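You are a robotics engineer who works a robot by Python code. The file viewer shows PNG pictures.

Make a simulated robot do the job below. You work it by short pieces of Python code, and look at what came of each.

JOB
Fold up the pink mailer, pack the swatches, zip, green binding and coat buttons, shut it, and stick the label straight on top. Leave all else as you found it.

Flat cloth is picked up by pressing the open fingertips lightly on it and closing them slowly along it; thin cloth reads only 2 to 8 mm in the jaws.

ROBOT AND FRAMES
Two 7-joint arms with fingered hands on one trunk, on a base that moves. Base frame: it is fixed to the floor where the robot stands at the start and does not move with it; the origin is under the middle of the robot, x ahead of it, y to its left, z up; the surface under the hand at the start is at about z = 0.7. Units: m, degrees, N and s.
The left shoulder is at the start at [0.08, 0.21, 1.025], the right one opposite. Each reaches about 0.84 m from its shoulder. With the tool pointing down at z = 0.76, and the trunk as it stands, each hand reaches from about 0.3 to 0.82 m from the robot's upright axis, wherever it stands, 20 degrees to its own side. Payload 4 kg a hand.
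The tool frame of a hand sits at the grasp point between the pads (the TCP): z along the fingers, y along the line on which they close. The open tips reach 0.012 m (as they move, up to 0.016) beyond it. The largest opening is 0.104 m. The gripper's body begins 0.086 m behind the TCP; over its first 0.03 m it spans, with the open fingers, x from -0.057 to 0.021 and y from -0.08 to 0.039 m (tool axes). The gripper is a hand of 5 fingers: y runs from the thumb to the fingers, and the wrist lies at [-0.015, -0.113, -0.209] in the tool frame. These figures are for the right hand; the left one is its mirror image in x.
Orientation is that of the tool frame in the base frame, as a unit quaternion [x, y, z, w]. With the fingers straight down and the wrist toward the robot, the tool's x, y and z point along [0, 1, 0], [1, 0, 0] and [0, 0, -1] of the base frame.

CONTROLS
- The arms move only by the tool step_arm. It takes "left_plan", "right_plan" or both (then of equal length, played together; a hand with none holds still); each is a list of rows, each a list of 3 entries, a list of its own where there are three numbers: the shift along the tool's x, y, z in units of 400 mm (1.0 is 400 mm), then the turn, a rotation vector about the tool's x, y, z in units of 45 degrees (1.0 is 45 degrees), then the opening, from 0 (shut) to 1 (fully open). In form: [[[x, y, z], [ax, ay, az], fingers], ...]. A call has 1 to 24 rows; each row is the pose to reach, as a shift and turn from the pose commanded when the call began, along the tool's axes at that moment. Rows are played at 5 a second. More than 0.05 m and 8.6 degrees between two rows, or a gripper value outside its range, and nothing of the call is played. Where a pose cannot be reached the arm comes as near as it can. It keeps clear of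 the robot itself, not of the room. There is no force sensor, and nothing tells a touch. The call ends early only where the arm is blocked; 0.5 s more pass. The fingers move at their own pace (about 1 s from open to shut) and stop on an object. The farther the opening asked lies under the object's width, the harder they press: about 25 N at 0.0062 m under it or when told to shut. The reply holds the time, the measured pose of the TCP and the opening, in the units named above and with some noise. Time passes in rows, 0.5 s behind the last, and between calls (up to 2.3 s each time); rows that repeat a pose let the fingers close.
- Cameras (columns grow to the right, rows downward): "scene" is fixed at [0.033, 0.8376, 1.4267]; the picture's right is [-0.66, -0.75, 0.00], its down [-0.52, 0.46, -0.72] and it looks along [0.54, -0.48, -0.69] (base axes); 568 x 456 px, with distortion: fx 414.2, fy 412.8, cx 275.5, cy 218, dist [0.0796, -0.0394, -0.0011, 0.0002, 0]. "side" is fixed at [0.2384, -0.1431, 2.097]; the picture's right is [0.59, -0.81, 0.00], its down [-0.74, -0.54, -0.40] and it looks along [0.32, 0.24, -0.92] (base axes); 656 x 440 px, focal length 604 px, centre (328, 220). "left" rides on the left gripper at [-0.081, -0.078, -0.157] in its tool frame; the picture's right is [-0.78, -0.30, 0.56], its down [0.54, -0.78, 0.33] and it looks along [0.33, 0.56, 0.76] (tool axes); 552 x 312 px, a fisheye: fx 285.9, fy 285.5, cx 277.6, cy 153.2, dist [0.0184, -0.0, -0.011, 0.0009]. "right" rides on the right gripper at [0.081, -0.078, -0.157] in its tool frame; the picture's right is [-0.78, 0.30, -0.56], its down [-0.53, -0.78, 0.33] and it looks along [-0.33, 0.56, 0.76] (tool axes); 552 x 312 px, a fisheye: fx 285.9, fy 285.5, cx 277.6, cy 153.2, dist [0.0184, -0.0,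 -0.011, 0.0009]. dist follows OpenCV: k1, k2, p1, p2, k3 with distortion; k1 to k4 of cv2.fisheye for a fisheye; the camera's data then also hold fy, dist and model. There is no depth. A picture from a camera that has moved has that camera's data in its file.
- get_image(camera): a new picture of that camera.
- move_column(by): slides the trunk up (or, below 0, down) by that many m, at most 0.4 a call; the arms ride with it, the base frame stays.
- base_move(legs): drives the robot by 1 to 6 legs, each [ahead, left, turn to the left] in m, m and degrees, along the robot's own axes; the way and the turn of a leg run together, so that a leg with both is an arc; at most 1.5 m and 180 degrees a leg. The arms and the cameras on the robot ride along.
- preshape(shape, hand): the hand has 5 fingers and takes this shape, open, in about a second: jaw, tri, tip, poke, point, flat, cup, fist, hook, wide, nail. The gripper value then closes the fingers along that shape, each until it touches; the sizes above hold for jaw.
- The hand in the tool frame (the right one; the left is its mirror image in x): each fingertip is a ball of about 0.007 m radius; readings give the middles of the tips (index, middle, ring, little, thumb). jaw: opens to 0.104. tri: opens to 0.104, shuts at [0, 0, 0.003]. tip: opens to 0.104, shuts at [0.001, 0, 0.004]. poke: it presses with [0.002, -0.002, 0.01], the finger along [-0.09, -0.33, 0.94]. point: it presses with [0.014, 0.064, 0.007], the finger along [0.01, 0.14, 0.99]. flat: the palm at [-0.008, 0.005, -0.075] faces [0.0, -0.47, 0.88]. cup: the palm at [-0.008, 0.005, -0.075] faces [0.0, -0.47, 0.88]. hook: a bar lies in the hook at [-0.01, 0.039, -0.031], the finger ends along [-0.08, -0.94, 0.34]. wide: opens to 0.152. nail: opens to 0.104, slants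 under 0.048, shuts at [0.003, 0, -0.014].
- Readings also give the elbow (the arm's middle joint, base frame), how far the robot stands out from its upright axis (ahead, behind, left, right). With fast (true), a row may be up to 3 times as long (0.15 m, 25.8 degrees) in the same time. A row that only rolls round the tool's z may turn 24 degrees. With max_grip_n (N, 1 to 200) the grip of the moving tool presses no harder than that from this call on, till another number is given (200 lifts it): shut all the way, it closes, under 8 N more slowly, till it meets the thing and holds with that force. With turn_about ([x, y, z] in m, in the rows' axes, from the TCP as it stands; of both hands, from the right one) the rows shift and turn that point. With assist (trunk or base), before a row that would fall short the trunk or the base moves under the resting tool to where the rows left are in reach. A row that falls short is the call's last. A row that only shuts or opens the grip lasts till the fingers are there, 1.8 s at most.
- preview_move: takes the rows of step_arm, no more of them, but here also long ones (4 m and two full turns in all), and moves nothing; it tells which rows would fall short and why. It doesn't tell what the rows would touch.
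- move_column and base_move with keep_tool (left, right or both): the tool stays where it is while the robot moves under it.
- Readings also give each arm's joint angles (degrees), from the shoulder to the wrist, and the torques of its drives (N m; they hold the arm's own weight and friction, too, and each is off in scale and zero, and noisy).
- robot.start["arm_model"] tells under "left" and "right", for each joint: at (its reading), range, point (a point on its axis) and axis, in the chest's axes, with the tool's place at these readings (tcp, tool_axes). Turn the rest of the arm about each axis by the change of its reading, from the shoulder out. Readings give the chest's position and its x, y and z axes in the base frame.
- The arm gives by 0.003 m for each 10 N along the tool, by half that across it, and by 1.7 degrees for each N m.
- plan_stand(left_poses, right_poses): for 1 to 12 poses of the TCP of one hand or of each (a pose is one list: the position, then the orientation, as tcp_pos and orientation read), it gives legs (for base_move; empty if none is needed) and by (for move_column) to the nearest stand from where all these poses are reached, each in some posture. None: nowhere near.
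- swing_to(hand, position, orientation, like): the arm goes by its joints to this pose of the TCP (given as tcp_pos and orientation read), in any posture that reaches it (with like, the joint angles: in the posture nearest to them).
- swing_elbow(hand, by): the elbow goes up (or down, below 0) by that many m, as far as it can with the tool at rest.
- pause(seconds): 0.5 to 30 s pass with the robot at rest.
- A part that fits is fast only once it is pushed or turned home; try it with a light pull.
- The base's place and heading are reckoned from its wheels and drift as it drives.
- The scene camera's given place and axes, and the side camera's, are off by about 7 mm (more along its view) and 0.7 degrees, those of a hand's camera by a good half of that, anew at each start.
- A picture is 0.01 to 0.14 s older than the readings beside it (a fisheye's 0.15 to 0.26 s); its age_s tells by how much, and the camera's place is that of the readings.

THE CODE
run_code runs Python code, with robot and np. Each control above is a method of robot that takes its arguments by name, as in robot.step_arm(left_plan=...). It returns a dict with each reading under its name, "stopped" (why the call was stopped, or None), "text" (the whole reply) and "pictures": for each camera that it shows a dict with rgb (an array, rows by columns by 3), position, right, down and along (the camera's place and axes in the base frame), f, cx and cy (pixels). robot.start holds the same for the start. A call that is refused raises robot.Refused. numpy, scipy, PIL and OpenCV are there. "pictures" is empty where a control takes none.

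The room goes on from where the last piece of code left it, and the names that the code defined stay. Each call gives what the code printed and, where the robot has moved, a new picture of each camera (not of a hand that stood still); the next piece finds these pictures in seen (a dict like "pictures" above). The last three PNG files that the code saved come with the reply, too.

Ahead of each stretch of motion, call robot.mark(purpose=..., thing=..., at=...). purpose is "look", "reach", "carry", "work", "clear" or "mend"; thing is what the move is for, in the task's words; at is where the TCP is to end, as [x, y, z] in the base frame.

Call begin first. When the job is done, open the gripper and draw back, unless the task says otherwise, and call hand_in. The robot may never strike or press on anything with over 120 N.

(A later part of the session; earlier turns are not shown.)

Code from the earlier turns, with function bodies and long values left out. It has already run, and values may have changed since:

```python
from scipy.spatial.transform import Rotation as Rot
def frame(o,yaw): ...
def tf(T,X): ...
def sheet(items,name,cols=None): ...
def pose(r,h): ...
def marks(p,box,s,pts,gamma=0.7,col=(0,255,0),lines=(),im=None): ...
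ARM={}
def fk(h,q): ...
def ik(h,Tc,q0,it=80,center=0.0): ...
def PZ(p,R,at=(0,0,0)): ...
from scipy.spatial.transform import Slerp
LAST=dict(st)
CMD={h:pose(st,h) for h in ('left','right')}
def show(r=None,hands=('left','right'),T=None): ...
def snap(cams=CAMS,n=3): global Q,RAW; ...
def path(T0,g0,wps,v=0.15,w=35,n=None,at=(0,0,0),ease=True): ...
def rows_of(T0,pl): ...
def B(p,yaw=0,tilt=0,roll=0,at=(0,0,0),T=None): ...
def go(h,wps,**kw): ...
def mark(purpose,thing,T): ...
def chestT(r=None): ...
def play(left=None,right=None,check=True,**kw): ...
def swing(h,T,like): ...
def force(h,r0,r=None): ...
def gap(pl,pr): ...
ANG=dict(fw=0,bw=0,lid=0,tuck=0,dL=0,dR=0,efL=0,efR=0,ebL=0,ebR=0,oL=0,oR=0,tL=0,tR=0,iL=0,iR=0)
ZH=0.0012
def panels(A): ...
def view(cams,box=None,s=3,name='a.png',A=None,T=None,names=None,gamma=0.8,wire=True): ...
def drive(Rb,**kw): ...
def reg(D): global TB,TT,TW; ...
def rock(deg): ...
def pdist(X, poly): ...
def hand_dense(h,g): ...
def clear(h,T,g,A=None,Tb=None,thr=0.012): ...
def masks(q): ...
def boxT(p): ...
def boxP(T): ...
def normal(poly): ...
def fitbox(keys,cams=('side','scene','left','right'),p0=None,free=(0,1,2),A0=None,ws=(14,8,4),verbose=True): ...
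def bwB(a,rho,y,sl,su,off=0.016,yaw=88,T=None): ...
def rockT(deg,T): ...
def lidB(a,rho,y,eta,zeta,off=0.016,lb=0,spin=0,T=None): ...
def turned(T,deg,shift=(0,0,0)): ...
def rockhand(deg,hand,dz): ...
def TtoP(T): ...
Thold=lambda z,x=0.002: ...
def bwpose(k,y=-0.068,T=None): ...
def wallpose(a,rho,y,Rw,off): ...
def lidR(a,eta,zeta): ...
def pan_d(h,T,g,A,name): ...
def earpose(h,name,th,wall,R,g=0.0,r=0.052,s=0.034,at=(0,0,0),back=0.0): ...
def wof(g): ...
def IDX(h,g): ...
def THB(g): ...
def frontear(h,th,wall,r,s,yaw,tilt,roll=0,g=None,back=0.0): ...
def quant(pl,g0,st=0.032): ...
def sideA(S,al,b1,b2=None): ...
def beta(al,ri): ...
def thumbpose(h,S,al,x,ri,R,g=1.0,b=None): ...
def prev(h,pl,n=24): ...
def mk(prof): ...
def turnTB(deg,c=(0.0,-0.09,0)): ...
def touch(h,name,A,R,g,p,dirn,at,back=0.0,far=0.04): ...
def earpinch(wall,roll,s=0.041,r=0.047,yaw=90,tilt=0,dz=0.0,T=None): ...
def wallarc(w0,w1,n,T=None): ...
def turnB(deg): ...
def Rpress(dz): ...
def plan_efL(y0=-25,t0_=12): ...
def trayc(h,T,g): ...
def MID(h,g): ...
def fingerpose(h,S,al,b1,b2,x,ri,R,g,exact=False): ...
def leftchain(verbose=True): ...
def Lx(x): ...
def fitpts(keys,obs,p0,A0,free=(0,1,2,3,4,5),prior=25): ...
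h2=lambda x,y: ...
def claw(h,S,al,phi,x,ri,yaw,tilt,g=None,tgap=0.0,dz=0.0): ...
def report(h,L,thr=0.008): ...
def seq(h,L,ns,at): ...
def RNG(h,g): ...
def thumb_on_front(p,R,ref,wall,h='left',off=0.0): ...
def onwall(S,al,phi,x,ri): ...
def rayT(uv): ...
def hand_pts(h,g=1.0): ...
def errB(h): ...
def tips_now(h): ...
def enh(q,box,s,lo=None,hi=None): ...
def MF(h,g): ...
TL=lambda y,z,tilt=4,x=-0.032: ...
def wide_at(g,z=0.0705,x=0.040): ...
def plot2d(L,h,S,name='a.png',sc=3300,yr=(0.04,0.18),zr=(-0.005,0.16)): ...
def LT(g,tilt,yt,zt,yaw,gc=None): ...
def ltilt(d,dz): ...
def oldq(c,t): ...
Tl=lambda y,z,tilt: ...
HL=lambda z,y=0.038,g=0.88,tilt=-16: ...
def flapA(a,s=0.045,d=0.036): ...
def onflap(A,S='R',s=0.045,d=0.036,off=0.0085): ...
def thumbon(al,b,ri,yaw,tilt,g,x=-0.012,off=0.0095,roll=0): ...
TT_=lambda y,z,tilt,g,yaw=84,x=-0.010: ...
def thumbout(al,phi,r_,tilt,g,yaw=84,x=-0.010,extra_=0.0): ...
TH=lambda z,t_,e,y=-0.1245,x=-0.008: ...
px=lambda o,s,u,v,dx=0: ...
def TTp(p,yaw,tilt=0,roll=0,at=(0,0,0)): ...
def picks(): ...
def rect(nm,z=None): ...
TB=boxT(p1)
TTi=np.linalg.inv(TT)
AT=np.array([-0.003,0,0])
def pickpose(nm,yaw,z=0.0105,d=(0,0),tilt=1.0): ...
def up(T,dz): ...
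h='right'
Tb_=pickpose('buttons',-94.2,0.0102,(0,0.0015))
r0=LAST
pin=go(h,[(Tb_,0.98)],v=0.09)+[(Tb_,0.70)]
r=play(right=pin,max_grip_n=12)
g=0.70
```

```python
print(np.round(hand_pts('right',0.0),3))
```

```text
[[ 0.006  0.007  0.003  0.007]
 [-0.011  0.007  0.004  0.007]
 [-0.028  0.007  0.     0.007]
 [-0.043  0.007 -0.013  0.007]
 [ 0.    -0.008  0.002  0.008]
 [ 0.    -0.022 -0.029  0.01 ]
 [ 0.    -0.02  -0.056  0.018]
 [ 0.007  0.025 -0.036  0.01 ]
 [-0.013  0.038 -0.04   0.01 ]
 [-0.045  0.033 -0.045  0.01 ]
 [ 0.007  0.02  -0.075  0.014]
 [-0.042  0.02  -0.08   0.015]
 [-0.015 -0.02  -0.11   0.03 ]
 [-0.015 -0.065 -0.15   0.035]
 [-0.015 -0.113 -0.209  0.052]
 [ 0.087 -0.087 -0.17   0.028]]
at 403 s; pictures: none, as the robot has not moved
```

```python
def LA(psi=None,th=None,phi=None,**kw):
    A=dict(ANG)
    if psi is not None: A['lid']=180-A['bw']-psi   # psi: lid's angle over the level, 0 = shut
    if th is not None: A['dL']=A['dR']=th
    if phi is not None: A['tuck']=phi
    A.update(kw); return A
def flappose(h,A,s=0.105,d=0.035,al=40,tau=0,lag=0,back=0.0,off=0.0):
    S='L' if h=='left' else 'R'; sy=1 if S=='L' else -1; M=panels(A)['d'+S][0]
    us=M[:3,0]; ud=sy*M[:3,1]; n=-M[:3,2]; p=tf(M,[0.145+s,sy*(0.1044+d),ZH])+n*off
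    z=-(np.cos(np.radians(al))*us+np.sin(np.radians(al))*ud); y=n; x=np.cross(y,z)
    R=np.c_[x,y,z]@Rot.from_euler('x',-tau,degrees=True).as_matrix()
    R=Rot.from_rotvec(us*np.radians(-sy*lag)).as_matrix()@R
    T=TB@PZ(p,R,(0,0,0.002)); T=T.copy(); T[:3,3]-=T[:3,2]*back; return T
Tc=chestT(); TBi=np.linalg.inv(TB)
print('chest in box',tf(TBi,Tc[:3,3]).round(3), 'shoulders',[tf(TBi@Tc,ARM[hh]['pt'][1]).round(3) for hh in ('left','right')])
print({k:v for k,v in LAST.items() if 'stand' in k})
def test(h,poses,Tc,q0=None,verbose=True):
    q=np.array(LAST[h+'_joint angles'] if q0 is None else q0,float); worst=0; mm=999
    for T in poses:
        q,e=ik(h,np.linalg.inv(Tc)@T,q,center=0.15); rng=ARM[h]['rng']; m=np.minimum(q-rng[:,0],rng[:,1]-q).min(); worst=max(worst,e); mm=min(mm,m)
        if verbose: print(h,q.round(0),'%.4f'%e,'elbow',tf(TBi@Tc,fk(h,q)[1][3]).round(2),'wrist',tf(TBi@T,hand_pts(h,0)[14,:3]).round(3))
    return worst,mm,q
for hh,al in (('left',42),('right',35)):
    L=[(95,0,5,0),(95,30,-3,5),(92,60,-10,10),(88,92,-15,15),(70,92,-15,15),(55,92,-15,15),(45,92,-15,15)]
    test(hh,[flappose(hh,LA(ps,th),al=al,tau=ta,lag=lg) for ps,th,ta,lg in L],Tc)
```

```text
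chest in box [-0.505 -0.105  0.371] shoulders [array([-0.443,  0.108,  0.371]), array([-0.412, -0.311,  0.371])]
{'stands out': [0.515, 0.27, 0.573, 0.712]}
left [  47.  110. -130.   75.    9.   27.  155.] 0.0000 elbow [-0.28  0.33  0.48] wrist [-0.029  0.285  0.326]
left [  40.  124. -144.   91.   43.    9.  148.] 0.0070 elbow [-0.28  0.28  0.55] wrist [-0.072  0.233  0.342]
left [ 59.  78. -87. 105.  48. -60. 108.] 0.0000 elbow [-0.33  0.38  0.31] wrist [-0.114  0.17   0.343]
left [ 44.  53. -71. 111.  15. -92. 123.] 0.0000 elbow [-0.3   0.3   0.19] wrist [-0.139  0.088  0.332]
left [ 62.  10. -76. 121. -20. -64. 103.] 0.0000 elbow [-0.44  0.16  0.08] wrist [-0.209  0.088  0.252]
left [ 50. -22. -46. 117. -15. -20.  77.] 0.0000 elbow [-0.53  0.01  0.1 ] wrist [-0.246  0.088  0.171]
left [ 41. -25. -34. 108.  -6.   2.  73.] 0.0000 elbow [-0.55  0.02  0.11] wrist [-0.258  0.088  0.113]
right [ -6.  40.   5.  92.  19. -88.  27.] 0.0000 elbow [-0.24 -0.28  0.13] wrist [-0.027 -0.267  0.343]
right [-13.  39.   2.  98.  -0. -95.  51.] 0.0000 elbow [-0.25 -0.26  0.13] wrist [-0.063 -0.215  0.359]
right [-33.  39.  14. 101. -25. -98.  69.] 0.0000 elbow [-0.28 -0.2   0.12] wrist [-0.097 -0.156  0.361]
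right [-61.  46.  38.  96. -57. -92.  89.] 0.0000 elbow [-0.34 -0.12  0.15] wrist [-0.119 -0.083  0.352]
right [-70.  23.  33. 106. -58. -81. 110.] 0.0000 elbow [-0.39 -0.21  0.09] wrist [-0.196 -0.083  0.277]
right [-64.   7.  16. 105. -67. -75. 137.] 0.0000 elbow [-0.41 -0.29  0.07] wrist [-0.24  -0.083  0.198]
right [-56.   1.   5.  99. -80. -72. 155.] 0.0000 elbow [-0.42 -0.32  0.07] wrist [-0.257 -0.083  0.141]
at 403 s; pictures: none, as the robot has not moved
```

```python
L=[(95,0,5,0),(95,30,-3,5),(92,60,-10,10),(88,92,-15,15),(70,92,-15,15),(55,92,-15,15),(42,92,-15,15)]
for al in (20,30,42):
    for hh in ('left','right'):
        pre=[(B((-0.04,-0.3,0.13),-70,1),0.3),(B((0,0,0.05),-52,1),0.3),(B((-0.01,-0.02,0.16),-30,10),0.3)] if hh=='right' else []
        pl=pre+[(flappose(hh,LA(95,0),al=al,tau=5,back=0.06),0.3)]+[(flappose(hh,LA(ps,th),al=al,tau=ta,lag=lg),0.0) for ps,th,ta,lg in L]
        t=robot.preview_move(**{hh+'_plan':rows_of(CMD[hh],pl)})['text']; print(al,hh,t.split('\n')[0][:400])
```

```text
20 left left hand would fall short: row 1, 2, 3, 4, 5, 6, 7, 8 (row 1: joint 5, 7 at its end (1 is at the shoulder); short by 0.015 m and 4.0 degrees; another posture of the arm reaches the last pose; with assist the robot looks for a place from which the rows are in reach)
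20 right every row is in reach
30 left left hand would fall short: row 1, 2, 3, 4, 5, 6, 7, 8 (row 1: joint 5, 7 at its end (1 is at the shoulder); short by 0.005 m and 2.0 degrees; another posture of the arm reaches the last pose; with assist the robot looks for a place from which the rows are in reach)
30 right every row is in reach
42 left left hand would fall short: row 3, 4, 5, 6, 7 (row 3: joint 5, 7 at its end (1 is at the shoulder); short by 0.018 m and 20.0 degrees; another posture of the arm reaches the last pose; with assist the robot looks for a place from which the rows are in reach)
42 right every row is in reach
at 403 s; pictures: scene, side
```

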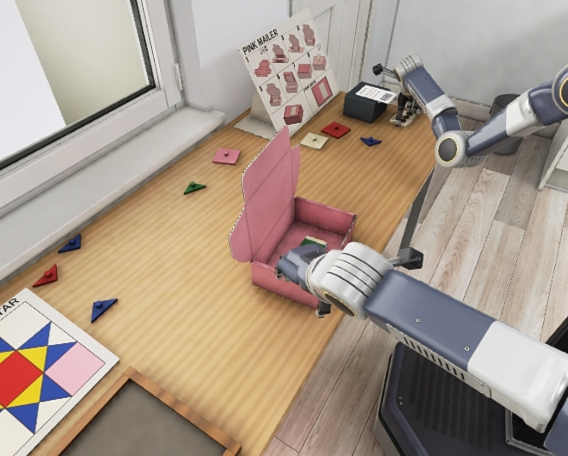

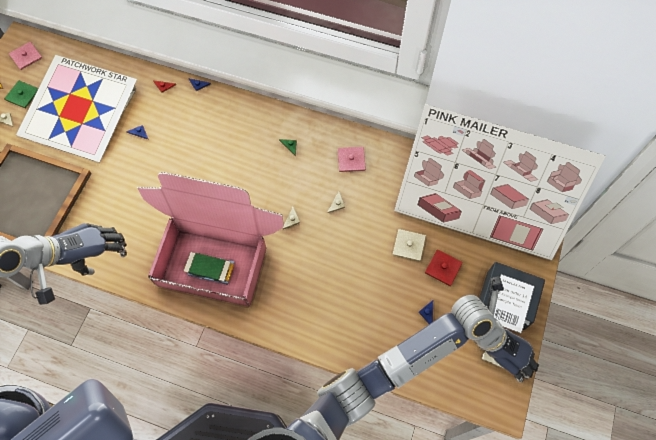

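```python
hh='left'
Tpre=flappose(hh,LA(95,0),al=30,tau=5,back=0.075)
print(tf(TBi,Tpre[:3,3]).round(3))
q0=np.array(LAST['left_joint angles'],float)
for like in ([20,45,-20,95,15,-88,35],[45,70,-60,95,40,-70,70],[55,85,-80,90,60,-60,60]):
    q1,e=ik(hh,np.linalg.inv(Tc)@Tpre,like); print(q1.round(0),e)
    for u in np.linspace(0,1,9):
        T=Tc@fk(hh,q0+(q1-q0)*u)[0]; print('   ',tf(TBi,T[:3,3]).round(3),clear(hh,T,0.4,ANG,TB,0.04))
    test(hh,[flappose(hh,LA(ps,th),al=30,tau=ta,lag=lg) for ps,th,ta,lg in L],Tc,q0=q1)
```

```text
[0.089 0.178 0.243]
[ 26.  60. -11.  74.  45. -96.  11.] 1.0196151263971128e-05
    [-0.081  0.183  0.152] {}
    [0.023 0.124 0.277] {}
    [0.086 0.119 0.417] {}
    [0.119 0.173 0.519] {}
    [0.141 0.253 0.546] {}
    [0.159 0.312 0.496] {}
    [0.164 0.314 0.401] {}
    [0.143 0.258 0.305] {}
    [0.089 0.178 0.243] {}
left [ 33.  52. -29.  78.  51. -84.  16.] 0.0000 elbow [-0.27  0.25  0.17] wrist [-0.026  0.253  0.353]
left [ 40.  55. -46.  89.  43. -85.  51.] 0.0000 elbow [-0.28  0.28  0.19] wrist [-0.055  0.202  0.37 ]
left [ 44.  61. -62.  99.  38. -89.  87.] 0.0000 elbow [-0.28  0.31  0.22] wrist [-0.085  0.146  0.372]
left [  38.   64.  -69.  103.   30. -101.  123.] 0.0000 elbow [-0.26  0.3   0.24] wrist [-0.103  0.079  0.365]
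left [ 46.  29. -68. 119.  -9. -87. 109.] 0.0000 elbow [-0.37  0.23  0.11] wrist [-0.185  0.079  0.294]
left [ 56. -15. -59. 121. -26. -44.  85.] 0.0000 elbow [-0.5   0.04  0.08] wrist [-0.233  0.079  0.217]
left [ 48. -27. -41. 114. -21. -10.  80.] 0.0000 elbow [-0.55 -0.    0.11] wrist [-0.258  0.079  0.143]
[ 50.  74. -56.  74.  80. -73.  23.] 6.235507176713414e-06
    [-0.081  0.183  0.152] {}
    [-0.001  0.142  0.236] {}
    [0.065 0.144 0.325] {}
    [0.115 0.184 0.39 ] {}
    [0.149 0.24  0.409] {}
    [0.165 0.281 0.381] {}
    [0.162 0.283 0.324] {}
    [0.137 0.243 0.269] {}
    [0.089 0.178 0.243] {}
left [ 49.  66. -62.  78.  73. -66.  26.] 0.0000 elbow [-0.29  0.34  0.24] wrist [-0.026  0.253  0.353]
left [ 51.  70. -69.  89.  59. -71.  62.] 0.0000 elbow [-0.3   0.35  0.26] wrist [-0.055  0.202  0.37 ]
left [ 49.  73. -75.  99.  48. -80.  97.] 0.0000 elbow [-0.29  0.35  0.28] wrist [-0.085  0.146  0.372]
left [ 41.  72. -76. 103.  37. -96. 129.] 0.0000 elbow [-0.26  0.32  0.27] wrist [-0.103  0.079  0.365]
left [ 48.  32. -72. 119.  -7. -88. 113.] 0.0000 elbow [-0.36  0.24  0.11] wrist [-0.185  0.079  0.294]
left [  83.   27. -112.  121.  -29.  -65.  130.] 0.0000 elbow [-0.45  0.25  0.11] wrist [-0.233  0.079  0.217]
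left [  88.   37. -132.  114.  -56.  -60.  165.] 0.0000 elbow [-0.46  0.3   0.14] wrist [-0.258  0.079  0.143]
[ 54.  83. -71.  74.  93. -63.  24.] 4.37002675560165e-05
    [-0.081  0.183  0.152] {}
    [-0.011  0.145  0.224] {}
    [0.053 0.147 0.299] {}
    [0.105 0.183 0.354] {}
    [0.141 0.232 0.371] {}
    [0.158 0.269 0.349] {}
    [0.155 0.273 0.303] {}
    [0.132 0.238 0.26 ] {}
    [0.089 0.178 0.243] {}
left [ 52.  72. -70.  78.  80. -60.  28.] 0.0000 elbow [-0.3   0.35  0.27] wrist [-0.026  0.253  0.353]
left [ 52.  74. -74.  89.  62. -68.  64.] 0.0000 elbow [-0.3   0.36  0.28] wrist [-0.055  0.202  0.37 ]
left [ 50.  75. -77.  99.  50. -79.  98.] 0.0000 elbow [-0.29  0.35  0.29] wrist [-0.085  0.146  0.372]
left [ 41.  72. -77. 103.  38. -96. 130.] 0.0000 elbow [-0.26  0.32  0.28] wrist [-0.103  0.079  0.365]
left [ 48.  32. -72. 119.  -7. -88. 113.] 0.0000 elbow [-0.36  0.24  0.11] wrist [-0.185  0.079  0.294]
left [  83.   27. -112.  121.  -29.  -65.  130.] 0.0000 elbow [-0.45  0.25  0.11] wrist [-0.233  0.079  0.217]
left [  88.   37. -132.  114.  -56.  -60.  165.] 0.0000 elbow [-0.46  0.3   0.14] wrist [-0.258  0.079  0.143]
at 403 s; pictures: none, as the robot has not moved
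```

```python
def tuckpt(A,d,Y,off=0.0095):
    M=panels(A)['tuck'][0]; return tf(M,[0.2895+d,Y,ZH])-M[:3,2]*off
def lidpt(A,s,Y,off=0.0085):
    M=panels(A)['lid'][0]; return tf(M,[0.145+s,Y,ZH])-M[:3,2]*off
AL={'left':18,'right':42}
L=[(96,0,5),(98,25,0),(99,50,-6),(99,75,-12),(96,94,-16),(80,94,-16),(60,94,-16),(42,94,-16)]
PP={hh:[(flappose(hh,LA(ps,th),0.108,0.038,AL[hh],ta),0.0) for ps,th,ta in L] for hh in AL}
for i,(ps,th,ta) in enumerate(L):
    print(ps,th,gap([PP['left'][i]],[PP['right'][i]]),[clear(hh,PP[hh][i][0],0.03,LA(ps,th),TB,0.012) for hh in AL])
for dz in (0,0.06):
    Tc2=Tc.copy(); Tc2[2,3]+=dz; print('dz',dz)
    w,m,q=test('left',[p[0] for p in PP['left']],Tc2,q0=[45,70,-60,95,40,-70,70])
    Tt=[B(tuckpt(LA(ps,90,ph),0.048,0.0),0,tl,at=THB(gg)) for ps,ph,tl,gg in ((42,0,10,0.8),(42,30,8,0.8),(40,60,0,0.7),(36,90,3,0.65),(26,103,8,0.65),(15,97,15,0.65))]
    test('left',Tt,Tc2,q0=q)
    w,m,q=test('right',[p[0] for p in PP['right']],Tc2,q0=[-6,40,5,92,19,-88,27])
    test('right',[B((0.09,-0.02,0.052),90,0,rl) for rl in (0,-12)],Tc2,q0=[-6,40,5,62,19,-88,-27])
```

```text
96 0 (np.float64(0.242), 0, 15, 15) [{'dL': (0, '4')}, {'dR': (0, '2')}]
98 25 (np.float64(0.17), 0, 15, 15) [{'dL': (0, '0')}, {'dR': (0, '2')}]
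99 50 (np.float64(0.127), 0, 15, 15) [{'dL': (0, '1')}, {'dR': (0, '1')}]
99 75 (np.float64(0.078), 0, 14, 15) [{'dL': (-1, '1')}, {'dR': (-1, '1')}]
96 94 (np.float64(0.025), 0, 14, 14) [{'dL': (-1, '1')}, {'dR': (-1, '1')}]
80 94 (np.float64(0.025), 0, 14, 14) [{'dL': (-1, '1')}, {'dR': (-1, '1')}]
60 94 (np.float64(0.025), 0, 14, 14) [{'dL': (-1, '1')}, {'dR': (-1, '1')}]
42 94 (np.float64(0.025), 0, 14, 14) [{'fw': (11, '3-9'), 'dL': (-1, '1'), 'efL': (2, '3'), 'oL': (3, '3'), 'tL': (-3, '3'), 'iL': (-3, '3')}, {'dR': (-1, '1'), 'efR': (-6, '3'), 'oR': (-5, '3-9'), 'tR': (-6, '3'), 'iR': (-7, '3')}]
dz 0
left [ 46.  73. -67.  79.  68. -69.  29.] 0.0000 elbow [-0.28  0.34  0.28] wrist [-0.019  0.219  0.378]
left [ 44.  80. -74.  84.  59. -78.  64.] 0.0000 elbow [-0.26  0.34  0.32] wrist [-0.028  0.163  0.394]
left [ 37.  89. -82.  83.  63. -88.  93.] 0.0000 elbow [-0.23  0.32  0.37] wrist [-0.019  0.113  0.406]
left [ 30.  96. -89.  78.  71. -95. 119.] 0.0000 elbow [-0.21  0.29  0.4 ] wrist [-0.004  0.072  0.411]
left [ 27.  98. -92.  78.  76. -99. 141.] 0.0000 elbow [-0.2   0.28  0.41] wrist [-0.006  0.045  0.408]
left [  36.   83.  -84.  101.   50. -103.  154.] 0.0000 elbow [-0.23  0.31  0.33] wrist [-0.095  0.045  0.372]
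left [  35.   27.  -63.  118.  -17. -100.  124.] 0.0000 elbow [-0.35  0.2   0.1 ] wrist [-0.187  0.045  0.294]
left [ 54. -23. -61. 119. -46. -43. 110.] 0.0000 elbow [-0.52  0.01  0.1 ] wrist [-0.243  0.045  0.2  ]
left [ 30.  74. -71. 112.  37. -95.  62.] 0.0000 elbow [-0.22  0.28  0.28] wrist [-0.155  0.015  0.404]
left [ 34.  84. -82. 114.  45. -86.  73.] 0.0000 elbow [-0.22  0.31  0.34] wrist [-0.164  0.015  0.388]
left [ 34.  86. -88. 111.  51. -83.  74.] 0.0000 elbow [-0.22  0.31  0.35] wrist [-0.147  0.015  0.368]
left [ 34.  79. -92. 111.  41. -81.  76.] 0.0000 elbow [-0.22  0.31  0.32] wrist [-0.155  0.015  0.33 ]
left [ 36.  69. -96. 113.  26. -80.  75.] 0.0000 elbow [-0.24  0.31  0.27] wrist [-0.169  0.015  0.289]
left [ 42.  54. -99. 115.   5. -79.  71.] 0.0000 elbow [-0.29  0.3   0.2 ] wrist [-0.199  0.015  0.248]
right [  1.  38.   0.  91.  27. -85.  31.] 0.0000 elbow [-0.24 -0.3   0.12] wrist [-0.024 -0.288  0.331]
right [ -5.  37.  -5. 100.   6. -90.  58.] 0.0000 elbow [-0.25 -0.29  0.12] wrist [-0.065 -0.229  0.349]
right [-23.  39.   3.  99. -19. -99.  76.] 0.0000 elbow [-0.26 -0.23  0.13] wrist [-0.085 -0.162  0.364]
right [-54.  50.  34.  91. -55. -96.  85.] 0.0000 elbow [-0.31 -0.12  0.16] wrist [-0.088 -0.093  0.371]
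right [-69.  61.  54.  84. -81. -86. 103.] 0.0000 elbow [-0.35 -0.06  0.22] wrist [-0.092 -0.04   0.363]
right [-79.  42.  50.  96. -76. -81. 118.] 0.0000 elbow [-0.41 -0.12  0.14] wrist [-0.165 -0.04   0.304]
right [-74.  16.  26.  97. -75. -83. 150.] 0.0000 elbow [-0.41 -0.25  0.08] wrist [-0.23  -0.04   0.206]
right [-63.   6.   8.  86. -89. -83. 172.] 0.0424 elbow [-0.41 -0.3   0.07] wrist [-0.257 -0.04   0.104]
right [-12.  61.  -8.  36.  42. -83. -69.] 0.0000 elbow [-0.17 -0.24  0.21] wrist [ 0.105 -0.133  0.261]
right [ -8.  52. -17.  54.  42. -77. -67.] 0.0000 elbow [-0.19 -0.27  0.17] wrist [ 0.061 -0.133  0.26 ]
dz 0.06
left [ 47.  65. -70.  78.  63. -64.  27.] 0.0000 elbow [-0.29  0.33  0.3 ] wrist [-0.019  0.219  0.378]
left [ 44.  70. -75.  84.  50. -75.  62.] 0.0000 elbow [-0.27  0.33  0.33] wrist [-0.028  0.163  0.394]
left [ 37.  78. -82.  83.  52. -86.  93.] 0.0000 elbow [-0.24  0.32  0.37] wrist [-0.019  0.113  0.406]
left [ 30.  86. -89.  78.  61. -94. 120.] 0.0000 elbow [-0.21  0.29  0.41] wrist [-0.004  0.072  0.411]
left [ 27.  87. -91.  78.  65. -98. 142.] 0.0000 elbow [-0.2   0.28  0.42] wrist [-0.006  0.045  0.408]
left [  35.   65.  -81.   99.   31. -104.  146.] 0.0000 elbow [-0.25  0.29  0.3 ] wrist [-0.095  0.045  0.372]
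left [ 42.  13. -67. 113. -26. -85. 122.] 0.0000 elbow [-0.42  0.16  0.14] wrist [-0.187  0.045  0.294]
left [ 56. -29. -53. 110. -50. -28. 113.] 0.0000 elbow [-0.54 -0.02  0.18] wrist [-0.243  0.045  0.2  ]
left [ 22.  44. -57. 112.  11. -96.  41.] 0.0000 elbow [-0.27  0.21  0.21] wrist [-0.155  0.015  0.404]
left [ 27.  44. -65. 113.  12. -95.  45.] 0.0000 elbow [-0.28  0.23  0.21] wrist [-0.164  0.015  0.388]
left [ 31.  50. -74. 109.  23. -93.  52.] 0.0000 elbow [-0.27  0.26  0.23] wrist [-0.147  0.015  0.368]
left [ 36.  47. -82. 108.  16. -86.  54.] 0.0000 elbow [-0.29  0.26  0.22] wrist [-0.155  0.015  0.33 ]
left [ 41.  35. -85. 108.   3. -78.  50.] 0.0000 elbow [-0.33  0.24  0.19] wrist [-0.169  0.015  0.289]
left [ 56.  20. -95. 108. -14. -66.  44.] 0.0000 elbow [-0.41  0.21  0.15] wrist [-0.199  0.015  0.248]
right [ -2.  31.   4.  89.  27. -77.  25.] 0.0000 elbow [-0.27 -0.29  0.16] wrist [-0.024 -0.288  0.331]
right [-10.  28.   1.  98.   4. -80.  54.] 0.0000 elbow [-0.29 -0.28  0.16] wrist [-0.065 -0.229  0.349]
right [-25.  31.   6.  98. -20. -89.  78.] 0.0000 elbow [-0.29 -0.24  0.16] wrist [-0.085 -0.162  0.364]
right [-49.  39.  28.  90. -46. -93.  94.] 0.0000 elbow [-0.32 -0.16  0.19] wrist [-0.088 -0.093  0.371]
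right [-66.  50.  49.  82. -71. -87. 110.] 0.0000 elbow [-0.35 -0.1   0.23] wrist [-0.092 -0.04   0.363]
right [-77.  32.  46.  92. -69. -81. 128.] 0.0000 elbow [-0.4  -0.16  0.17] wrist [-0.165 -0.04   0.304]
right [-71.  11.  23.  90. -75. -81. 161.] 0.0000 elbow [-0.41 -0.27  0.13] wrist [-0.23  -0.04   0.206]
right [-63.   6.   7.  75. -91. -83. 172.] 0.1032 elbow [-0.41 -0.3   0.13] wrist [-0.257 -0.04   0.104]
right [-14.  59.  -5.  28.  40. -76. -76.] 0.0000 elbow [-0.18 -0.24  0.26] wrist [ 0.105 -0.133  0.261]
right [-12.  48. -11.  47.  39. -71. -74.] 0.0000 elbow [-0.21 -0.26  0.22] wrist [ 0.061 -0.133  0.26 ]
at 403 s; pictures: none, as the robot has not moved
```

```python
SG,DG=0.113,0.029
AL={'left':20,'right':42}
L=[(96,0,5),(98,25,0),(99,50,-6),(99,75,-12),(96,94,-16),(80,94,-16),(60,94,-16),(47,94,-16)]
PP={hh:[(flappose(hh,LA(ps,th),SG,DG,AL[hh],ta),0.0) for ps,th,ta in L] for hh in AL}
for i,(ps,th,ta) in enumerate(L):
    print(ps,th,gap([PP['left'][i]],[PP['right'][i]]),[{k:v for k,v in clear(hh,PP[hh][i][0],0.03,LA(ps,th),TB,0.015).items() if k[0]!='d'} for hh in AL])
pre=[(B((-0.04,-0.3,0.13),-70,1),0.3),(B((0,0,0.05),-60,1),0.3),(B((-0.01,-0.02,0.16),-30,10),0.3),(flappose('right',LA(95,0),SG,DG,42,5,back=0.06),0.3)]
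print(robot.preview_move(right_plan=rows_of(CMD['right'],pre+PP['right']))['text'].split('\n')[0][:400])
Tsw=flappose('left',LA(95,0),SG,DG,20,5,back=0.075); Tsw=TB@frame([-0.035,0.10,0.0],0)@TBi@Tsw
print(tf(TBi,Tsw[:3,3]).round(3))
for like in ([50,74,-56,74,80,-73,23],[65,85,-75,85,80,-60,30]):
    q1,e=ik('left',np.linalg.inv(Tc)@Tsw,like); print(q1.round(0),e)
    for u in np.linspace(0,1,9):
        T=Tc@fk('left',q0+(q1-q0)*u)[0]; print('   ',tf(TBi,T[:3,3]).round(3),clear('left',T,0.6,ANG,TB,0.06))
```

```text
96 0 (np.float64(0.23), 0, 15, 15) [{}, {}]
98 25 (np.float64(0.159), 0, 15, 15) [{}, {}]
99 50 (np.float64(0.118), 0, 15, 15) [{}, {}]
99 75 (np.float64(0.076), 0, 14, 15) [{}, {}]
96 94 (np.float64(0.02), 0, 14, 14) [{}, {}]
80 94 (np.float64(0.02), 0, 14, 14) [{}, {}]
60 94 (np.float64(0.02), 0, 14, 14) [{}, {}]
47 94 (np.float64(0.02), 0, 14, 14) [{}, {'efR': (14, '3'), 'oR': (12, '3-9'), 'tR': (9, '3'), 'iR': (9, '3')}]
every row is in reach
[0.055 0.26  0.257]
[ 58.  78. -56.  74.  80. -79.  13.] 0.0001349209437089168
    [-0.081  0.183  0.152] {}
    [0.001 0.152 0.239] {}
    [0.068 0.167 0.331] {}
    [0.114 0.223 0.399] {}
    [0.138 0.293 0.419] {}
    [0.144 0.346 0.39 ] {}
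    [0.132 0.356 0.333] {}
    [0.102 0.321 0.28 ] {}
    [0.055 0.26  0.257] {}
[ 62.  88. -71.  74.  94. -69.  14.] 4.134473776519501e-06
    [-0.081  0.183  0.152] {}
    [-0.009  0.155  0.226] {}
    [0.056 0.171 0.305] {}
    [0.104 0.221 0.362] {}
    [0.132 0.286 0.38 ] {}
    [0.139 0.335 0.358] {}
    [0.126 0.347 0.313] {}
    [0.098 0.318 0.271] {}
    [0.055 0.26  0.257] {}
at 403 s; pictures: scene, side
```

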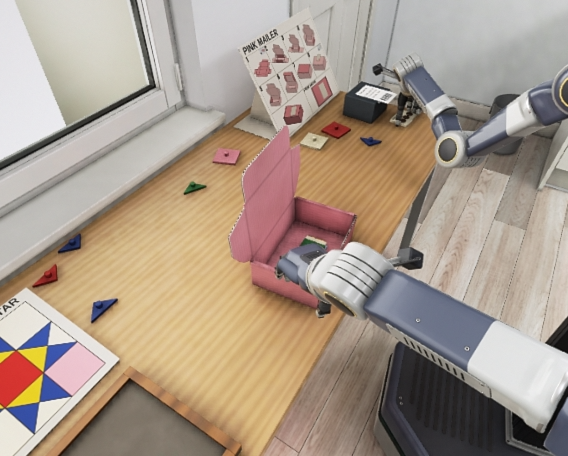

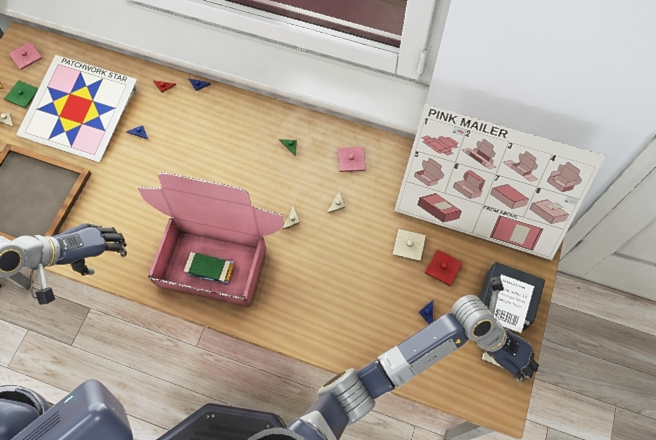

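```python
mark('reach','left dust flap of the pink mailer',Tsw)
r=swing('left',Tsw,[60,84,-65,74,88,-72,14]); show()
g=0.70; yw=-60
Tp=B((0.0,0.003,0.0485),yw,1,at=AT)
W=[(up(pickpose('buttons',-94.2,0.0102,(-0.008,0.002)),0.035),g),(B((-0.085,-0.62,0.10),-90,1,at=AT),g),(B((-0.04,-0.2,0.125),yw-5,1,at=AT),g),(B((-0.008,-0.02,0.105),yw,1,at=AT),g),(B((0,0.003,0.062),yw,1,at=AT),g)]
pl=go(h,W,v=0.21,w=42); pl+=path(pl[-1][0],g,[(Tp,g)],n=2,ease=False)
print(len(pl),prev(h,pl),gap([(CMD['left'],0.6)],pl))
for T,gg in pl[:6]: print(tf(TTi,T[:3,3]).round(3))
```

```text
t 407.1 stopped None []
  left tcp [0.0554 0.2594 0.2572] err mm [ 0.6 -0.2  0.5] deg 0.2 w 0.0628 q [ 60  82 -62  75  85 -75  15] tau [-0.4 14.6  5.6  2.   0.1  0.9  0. ]
  right tcp [-0.0548 -0.717   0.0108] err mm [-0.7 -1.3  0.6] deg 0.3 w 0.0787 q [ 31  41  21  64 -44 -80  54] tau [ 0.  11.3 -0.5  3.9 -0.5  0.1 -0.1]
25 every row is in reach (np.float64(0.099), 22, 4, 15)
[-0.02  -0.824  0.039]
[-0.028 -0.816  0.06 ]
[-0.037 -0.793  0.078]
[-0.047 -0.761  0.093]
[-0.053 -0.729  0.101]
[-0.058 -0.698  0.105]
at 407 s; pictures: scene, left, side
```

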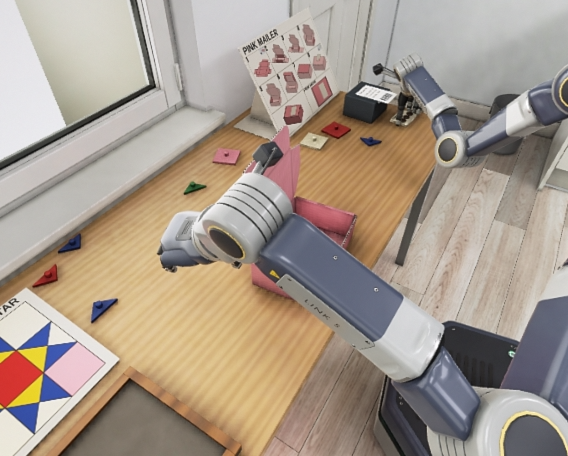

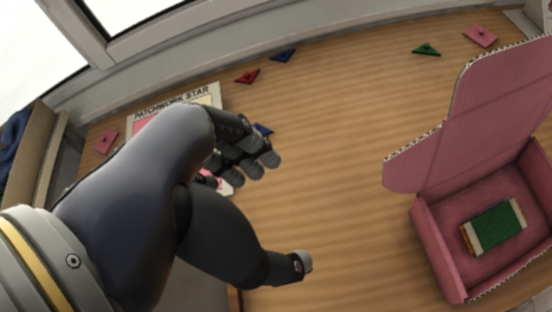

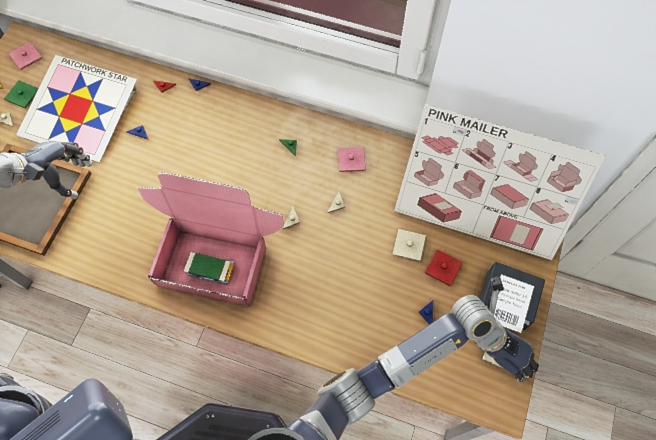

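```python
pl=go(h,W,v=0.22,w=43); pl+=path(pl[-1][0],g,[(Tp,g)],n=2,ease=False); print(len(pl))
mark('carry','coat buttons',Tp)
r=play(right=pl[:4]); print(r['right_grip_width'])
if r['right_grip_width']>0.0755:
    r=play(right=pl[4:])
show(hands=('right',))
snap()
sheet([marks(Q['right'],(100,60,420,312),3,[],0.8),marks(Q['left'],(392,110,552,312),4,[],0.8)],'a.png')
```

```text
24
0.0808
t 412.9 stopped None ["right joints allow a turn about the tool's z of: [30.0, -210.0]"]
  right tcp [0.0006 0.0025 0.0501] err mm [-2.  -2.   1.6] deg 0.0 w 0.0791 q [-63  62  48  44 -79 -97  92] tau [-0.5 15.  -2.4  4.  -0.9 -0.1 -0. ]
at 413 s; pictures: scene, right, side, a.png
```

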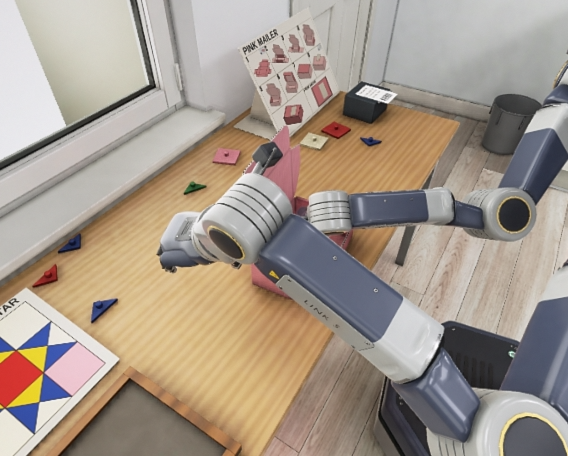

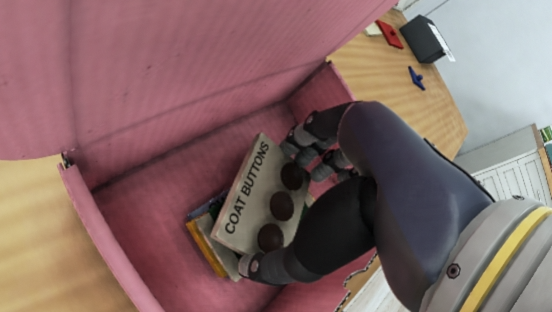

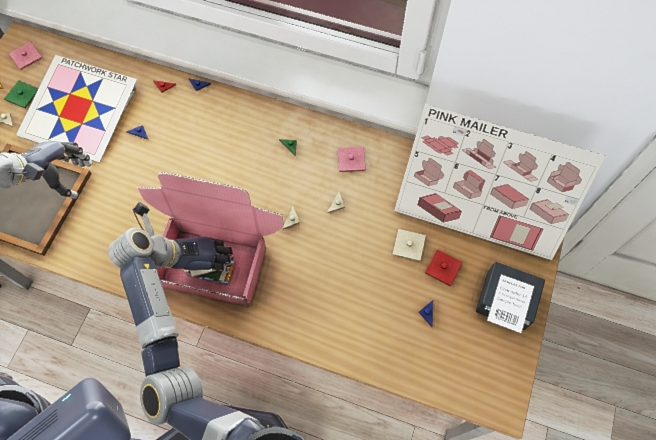

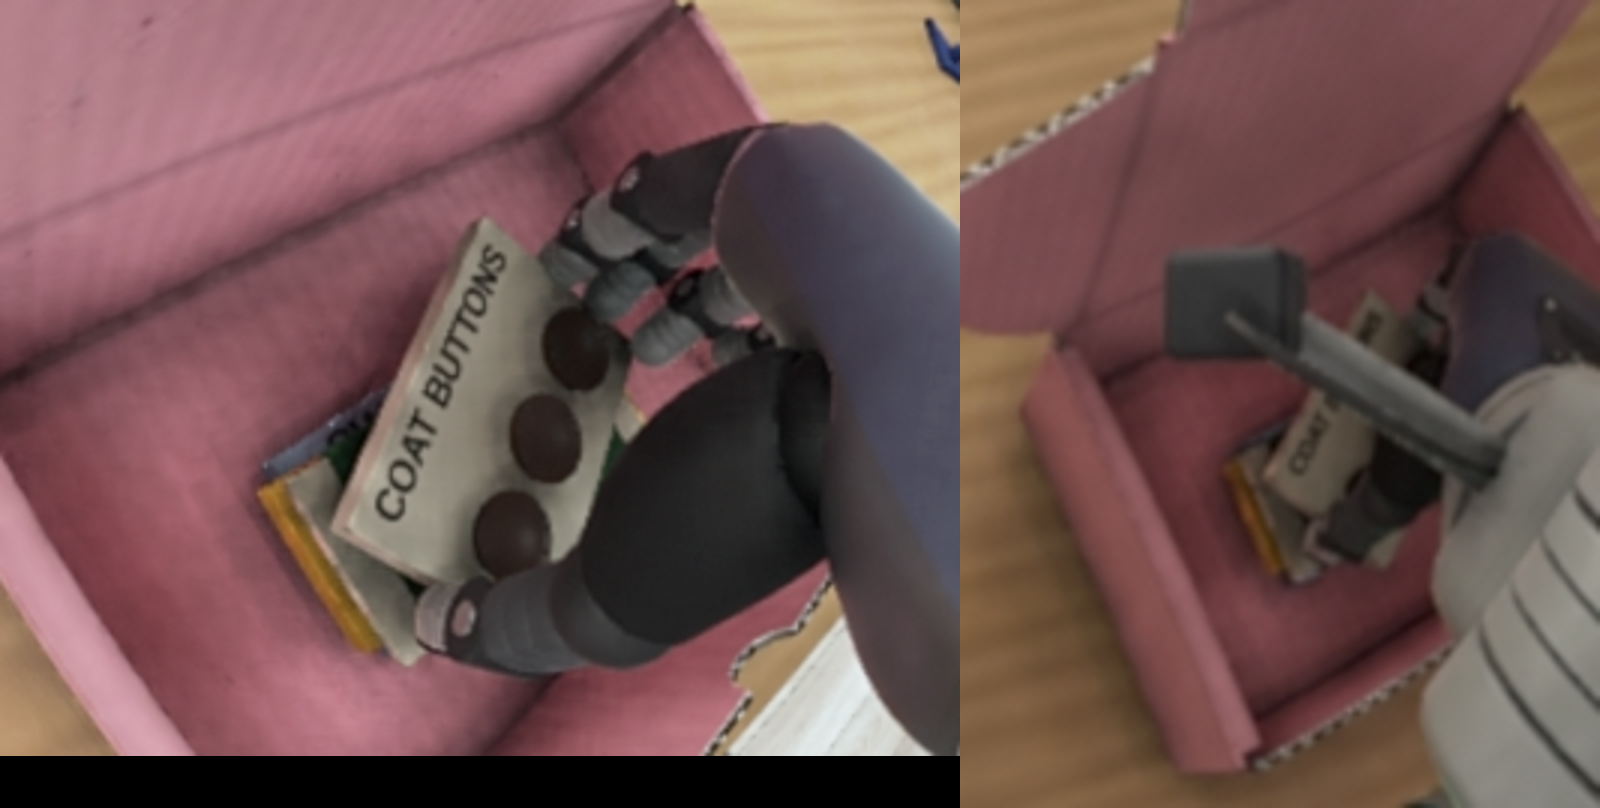

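```python
Tp2=B((0.0,0.003,0.0458),yw,1,at=AT)
A0=dict(ANG)
preR=flappose('right',A0,SG,DG,42,5,back=0.055); preL=flappose('left',A0,SG,DG,20,5,back=0.055)
print(tf(TBi,preR[:3,3]).round(3),tf(TBi,preL[:3,3]).round(3))
rel=[(Tp2,0.70),(Tp2,0.92)]
Rm=Slerp([0,1],Rot.from_matrix([Tp2[:3,:3],preR[:3,:3]]))
def mid(p,u): return PZ(tf(TB,p),Rm(u).as_matrix(),(0,0,0))
W=[(B((-0.004,0.0,0.10),yw,1,at=AT),0.92),(mid((-0.015,-0.07,0.15),0.35),0.7),(mid((0.02,-0.17,0.215),0.85),0.45),(mid(tf(TBi,preR[:3,3])+[-0.02,-0.018,0.018],1.0),0.42),(preR,0.42)]
plR=quant(path(Tp2,0.92,W,v=0.2,w=40),0.92)
plL=[(CMD['left'],0.6)]*(len(plR)-10)+quant(go('left',[(preL,0.42)],n=10),0.6)
print(len(plR),prev('right',rel+plR),prev('left',plL),gap(plL,plR))
for i,(T,gg) in enumerate(plR): print(i,tf(TBi,T[:3,3]).round(3),round(gg,2),clear('right',T,gg,ANG,TB,0.025),clear('left',*plL[i],ANG,TB,0.025))
```

```text
[ 0.096 -0.172  0.226] [0.09  0.153 0.238]
15 every row is in reach every row is in reach (np.float64(0.098), 0, 4, 15)
0 [0.    0.004 0.075] 0.92 {} {}
1 [-0.001  0.002  0.098] 0.92 {} {}
2 [-0.004 -0.006  0.113] 0.88 {} {}
3 [-0.007 -0.022  0.126] 0.82 {} {}
4 [-0.012 -0.045  0.136] 0.77 {} {}
5 [-0.015 -0.067  0.148] 0.71 {} {}
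6 [-0.015 -0.088  0.161] 0.66 {} {}
7 [-0.013 -0.111  0.174] 0.61 {} {}
8 [-0.008 -0.134  0.186] 0.56 {} {}
9 [ 0.001 -0.153  0.198] 0.51 {} {}
10 [ 0.014 -0.167  0.21 ] 0.47 {} {}
11 [ 0.034 -0.176  0.224] 0.47 {} {}
12 [ 0.062 -0.186  0.24 ] 0.42 {} {}
13 [ 0.08  -0.189  0.243] 0.42 {} {}
14 [ 0.096 -0.172  0.226] 0.42 {} {}
at 413 s; pictures: scene, side
```

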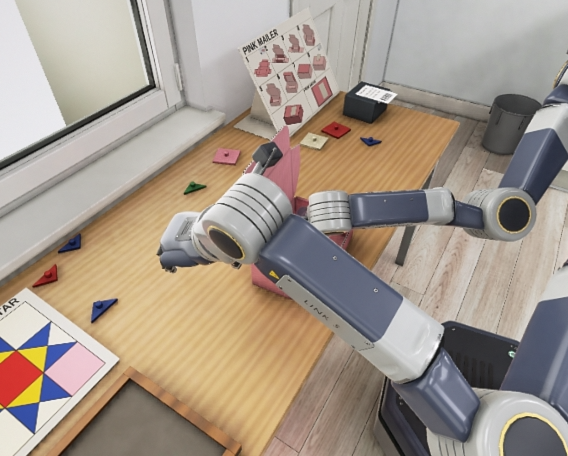

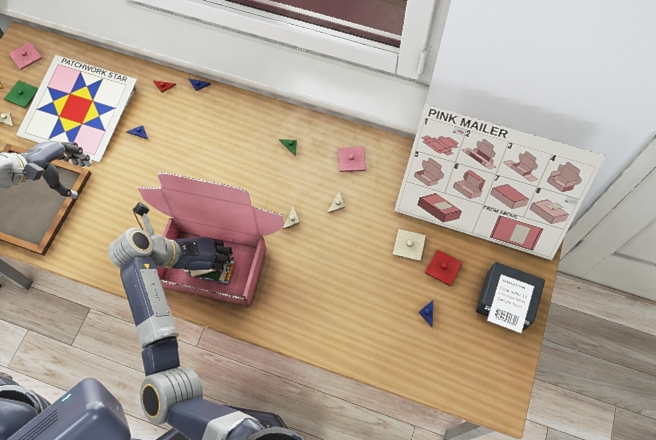

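```python
W=[(B((-0.004,0.0,0.10),yw,1,at=AT),0.92),(mid((-0.015,-0.07,0.15),0.35),0.7),(mid((0.025,-0.165,0.215),0.85),0.45),(preR,0.42)]
plR=quant(path(Tp2,0.92,W,v=0.18,w=38),0.92)
plL=[(CMD['left'],0.6)]*(len(plR)-10)+quant(go('left',[(preL,0.42)],n=10),0.6)
cl=[clear('right',T,gg,ANG,TB,0.015) for T,gg in plR]; print(len(plR),[c for c in cl if c])
assert not any(cl)
mark('clear','coat buttons',W[0][0])
r=play(right=rel+plR[:2])
mark('reach','dust flaps of the pink mailer',preR)
r=play(left=plL[2:],right=plR[2:]); show()
snap()
view(['left','right'],[(150,0,552,312),(0,0,400,312)],2.4,'a.png',names=['lid','dL','dR','tuck','fw','tL','tR','bw'])
view(['side'],[(100,140,340,330)],5,'b.png',names=['lid','dL','dR','tuck','fw','tL','tR','bw'])
```

```text
15 []
t 418.0 stopped None ["left joints allow a turn about the tool's z of: [90.0, -110.0]", "right joints allow a turn about the tool's z of: [120.0, -110.0]"]
  left tcp [0.0894 0.1531 0.2371] err mm [-1.   0.2 -0.8] deg 0.4 w 0.0453 q [ 48  81 -66  79  77 -70  30] tau [-0.1 14.2  5.8  1.9 -0.1  1.  -0. ]
  right tcp [ 0.0924 -0.1746  0.2259] err mm [-3.6 -3.  -0.3] deg 0.4 w 0.0435 q [ -32   68   66   89  -11 -102  -13] tau [-0.7 12.7 -3.2  2.2  0.9  0.4  0. ]
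at 418 s; pictures: scene, right, left, side, a.png, b.png
```

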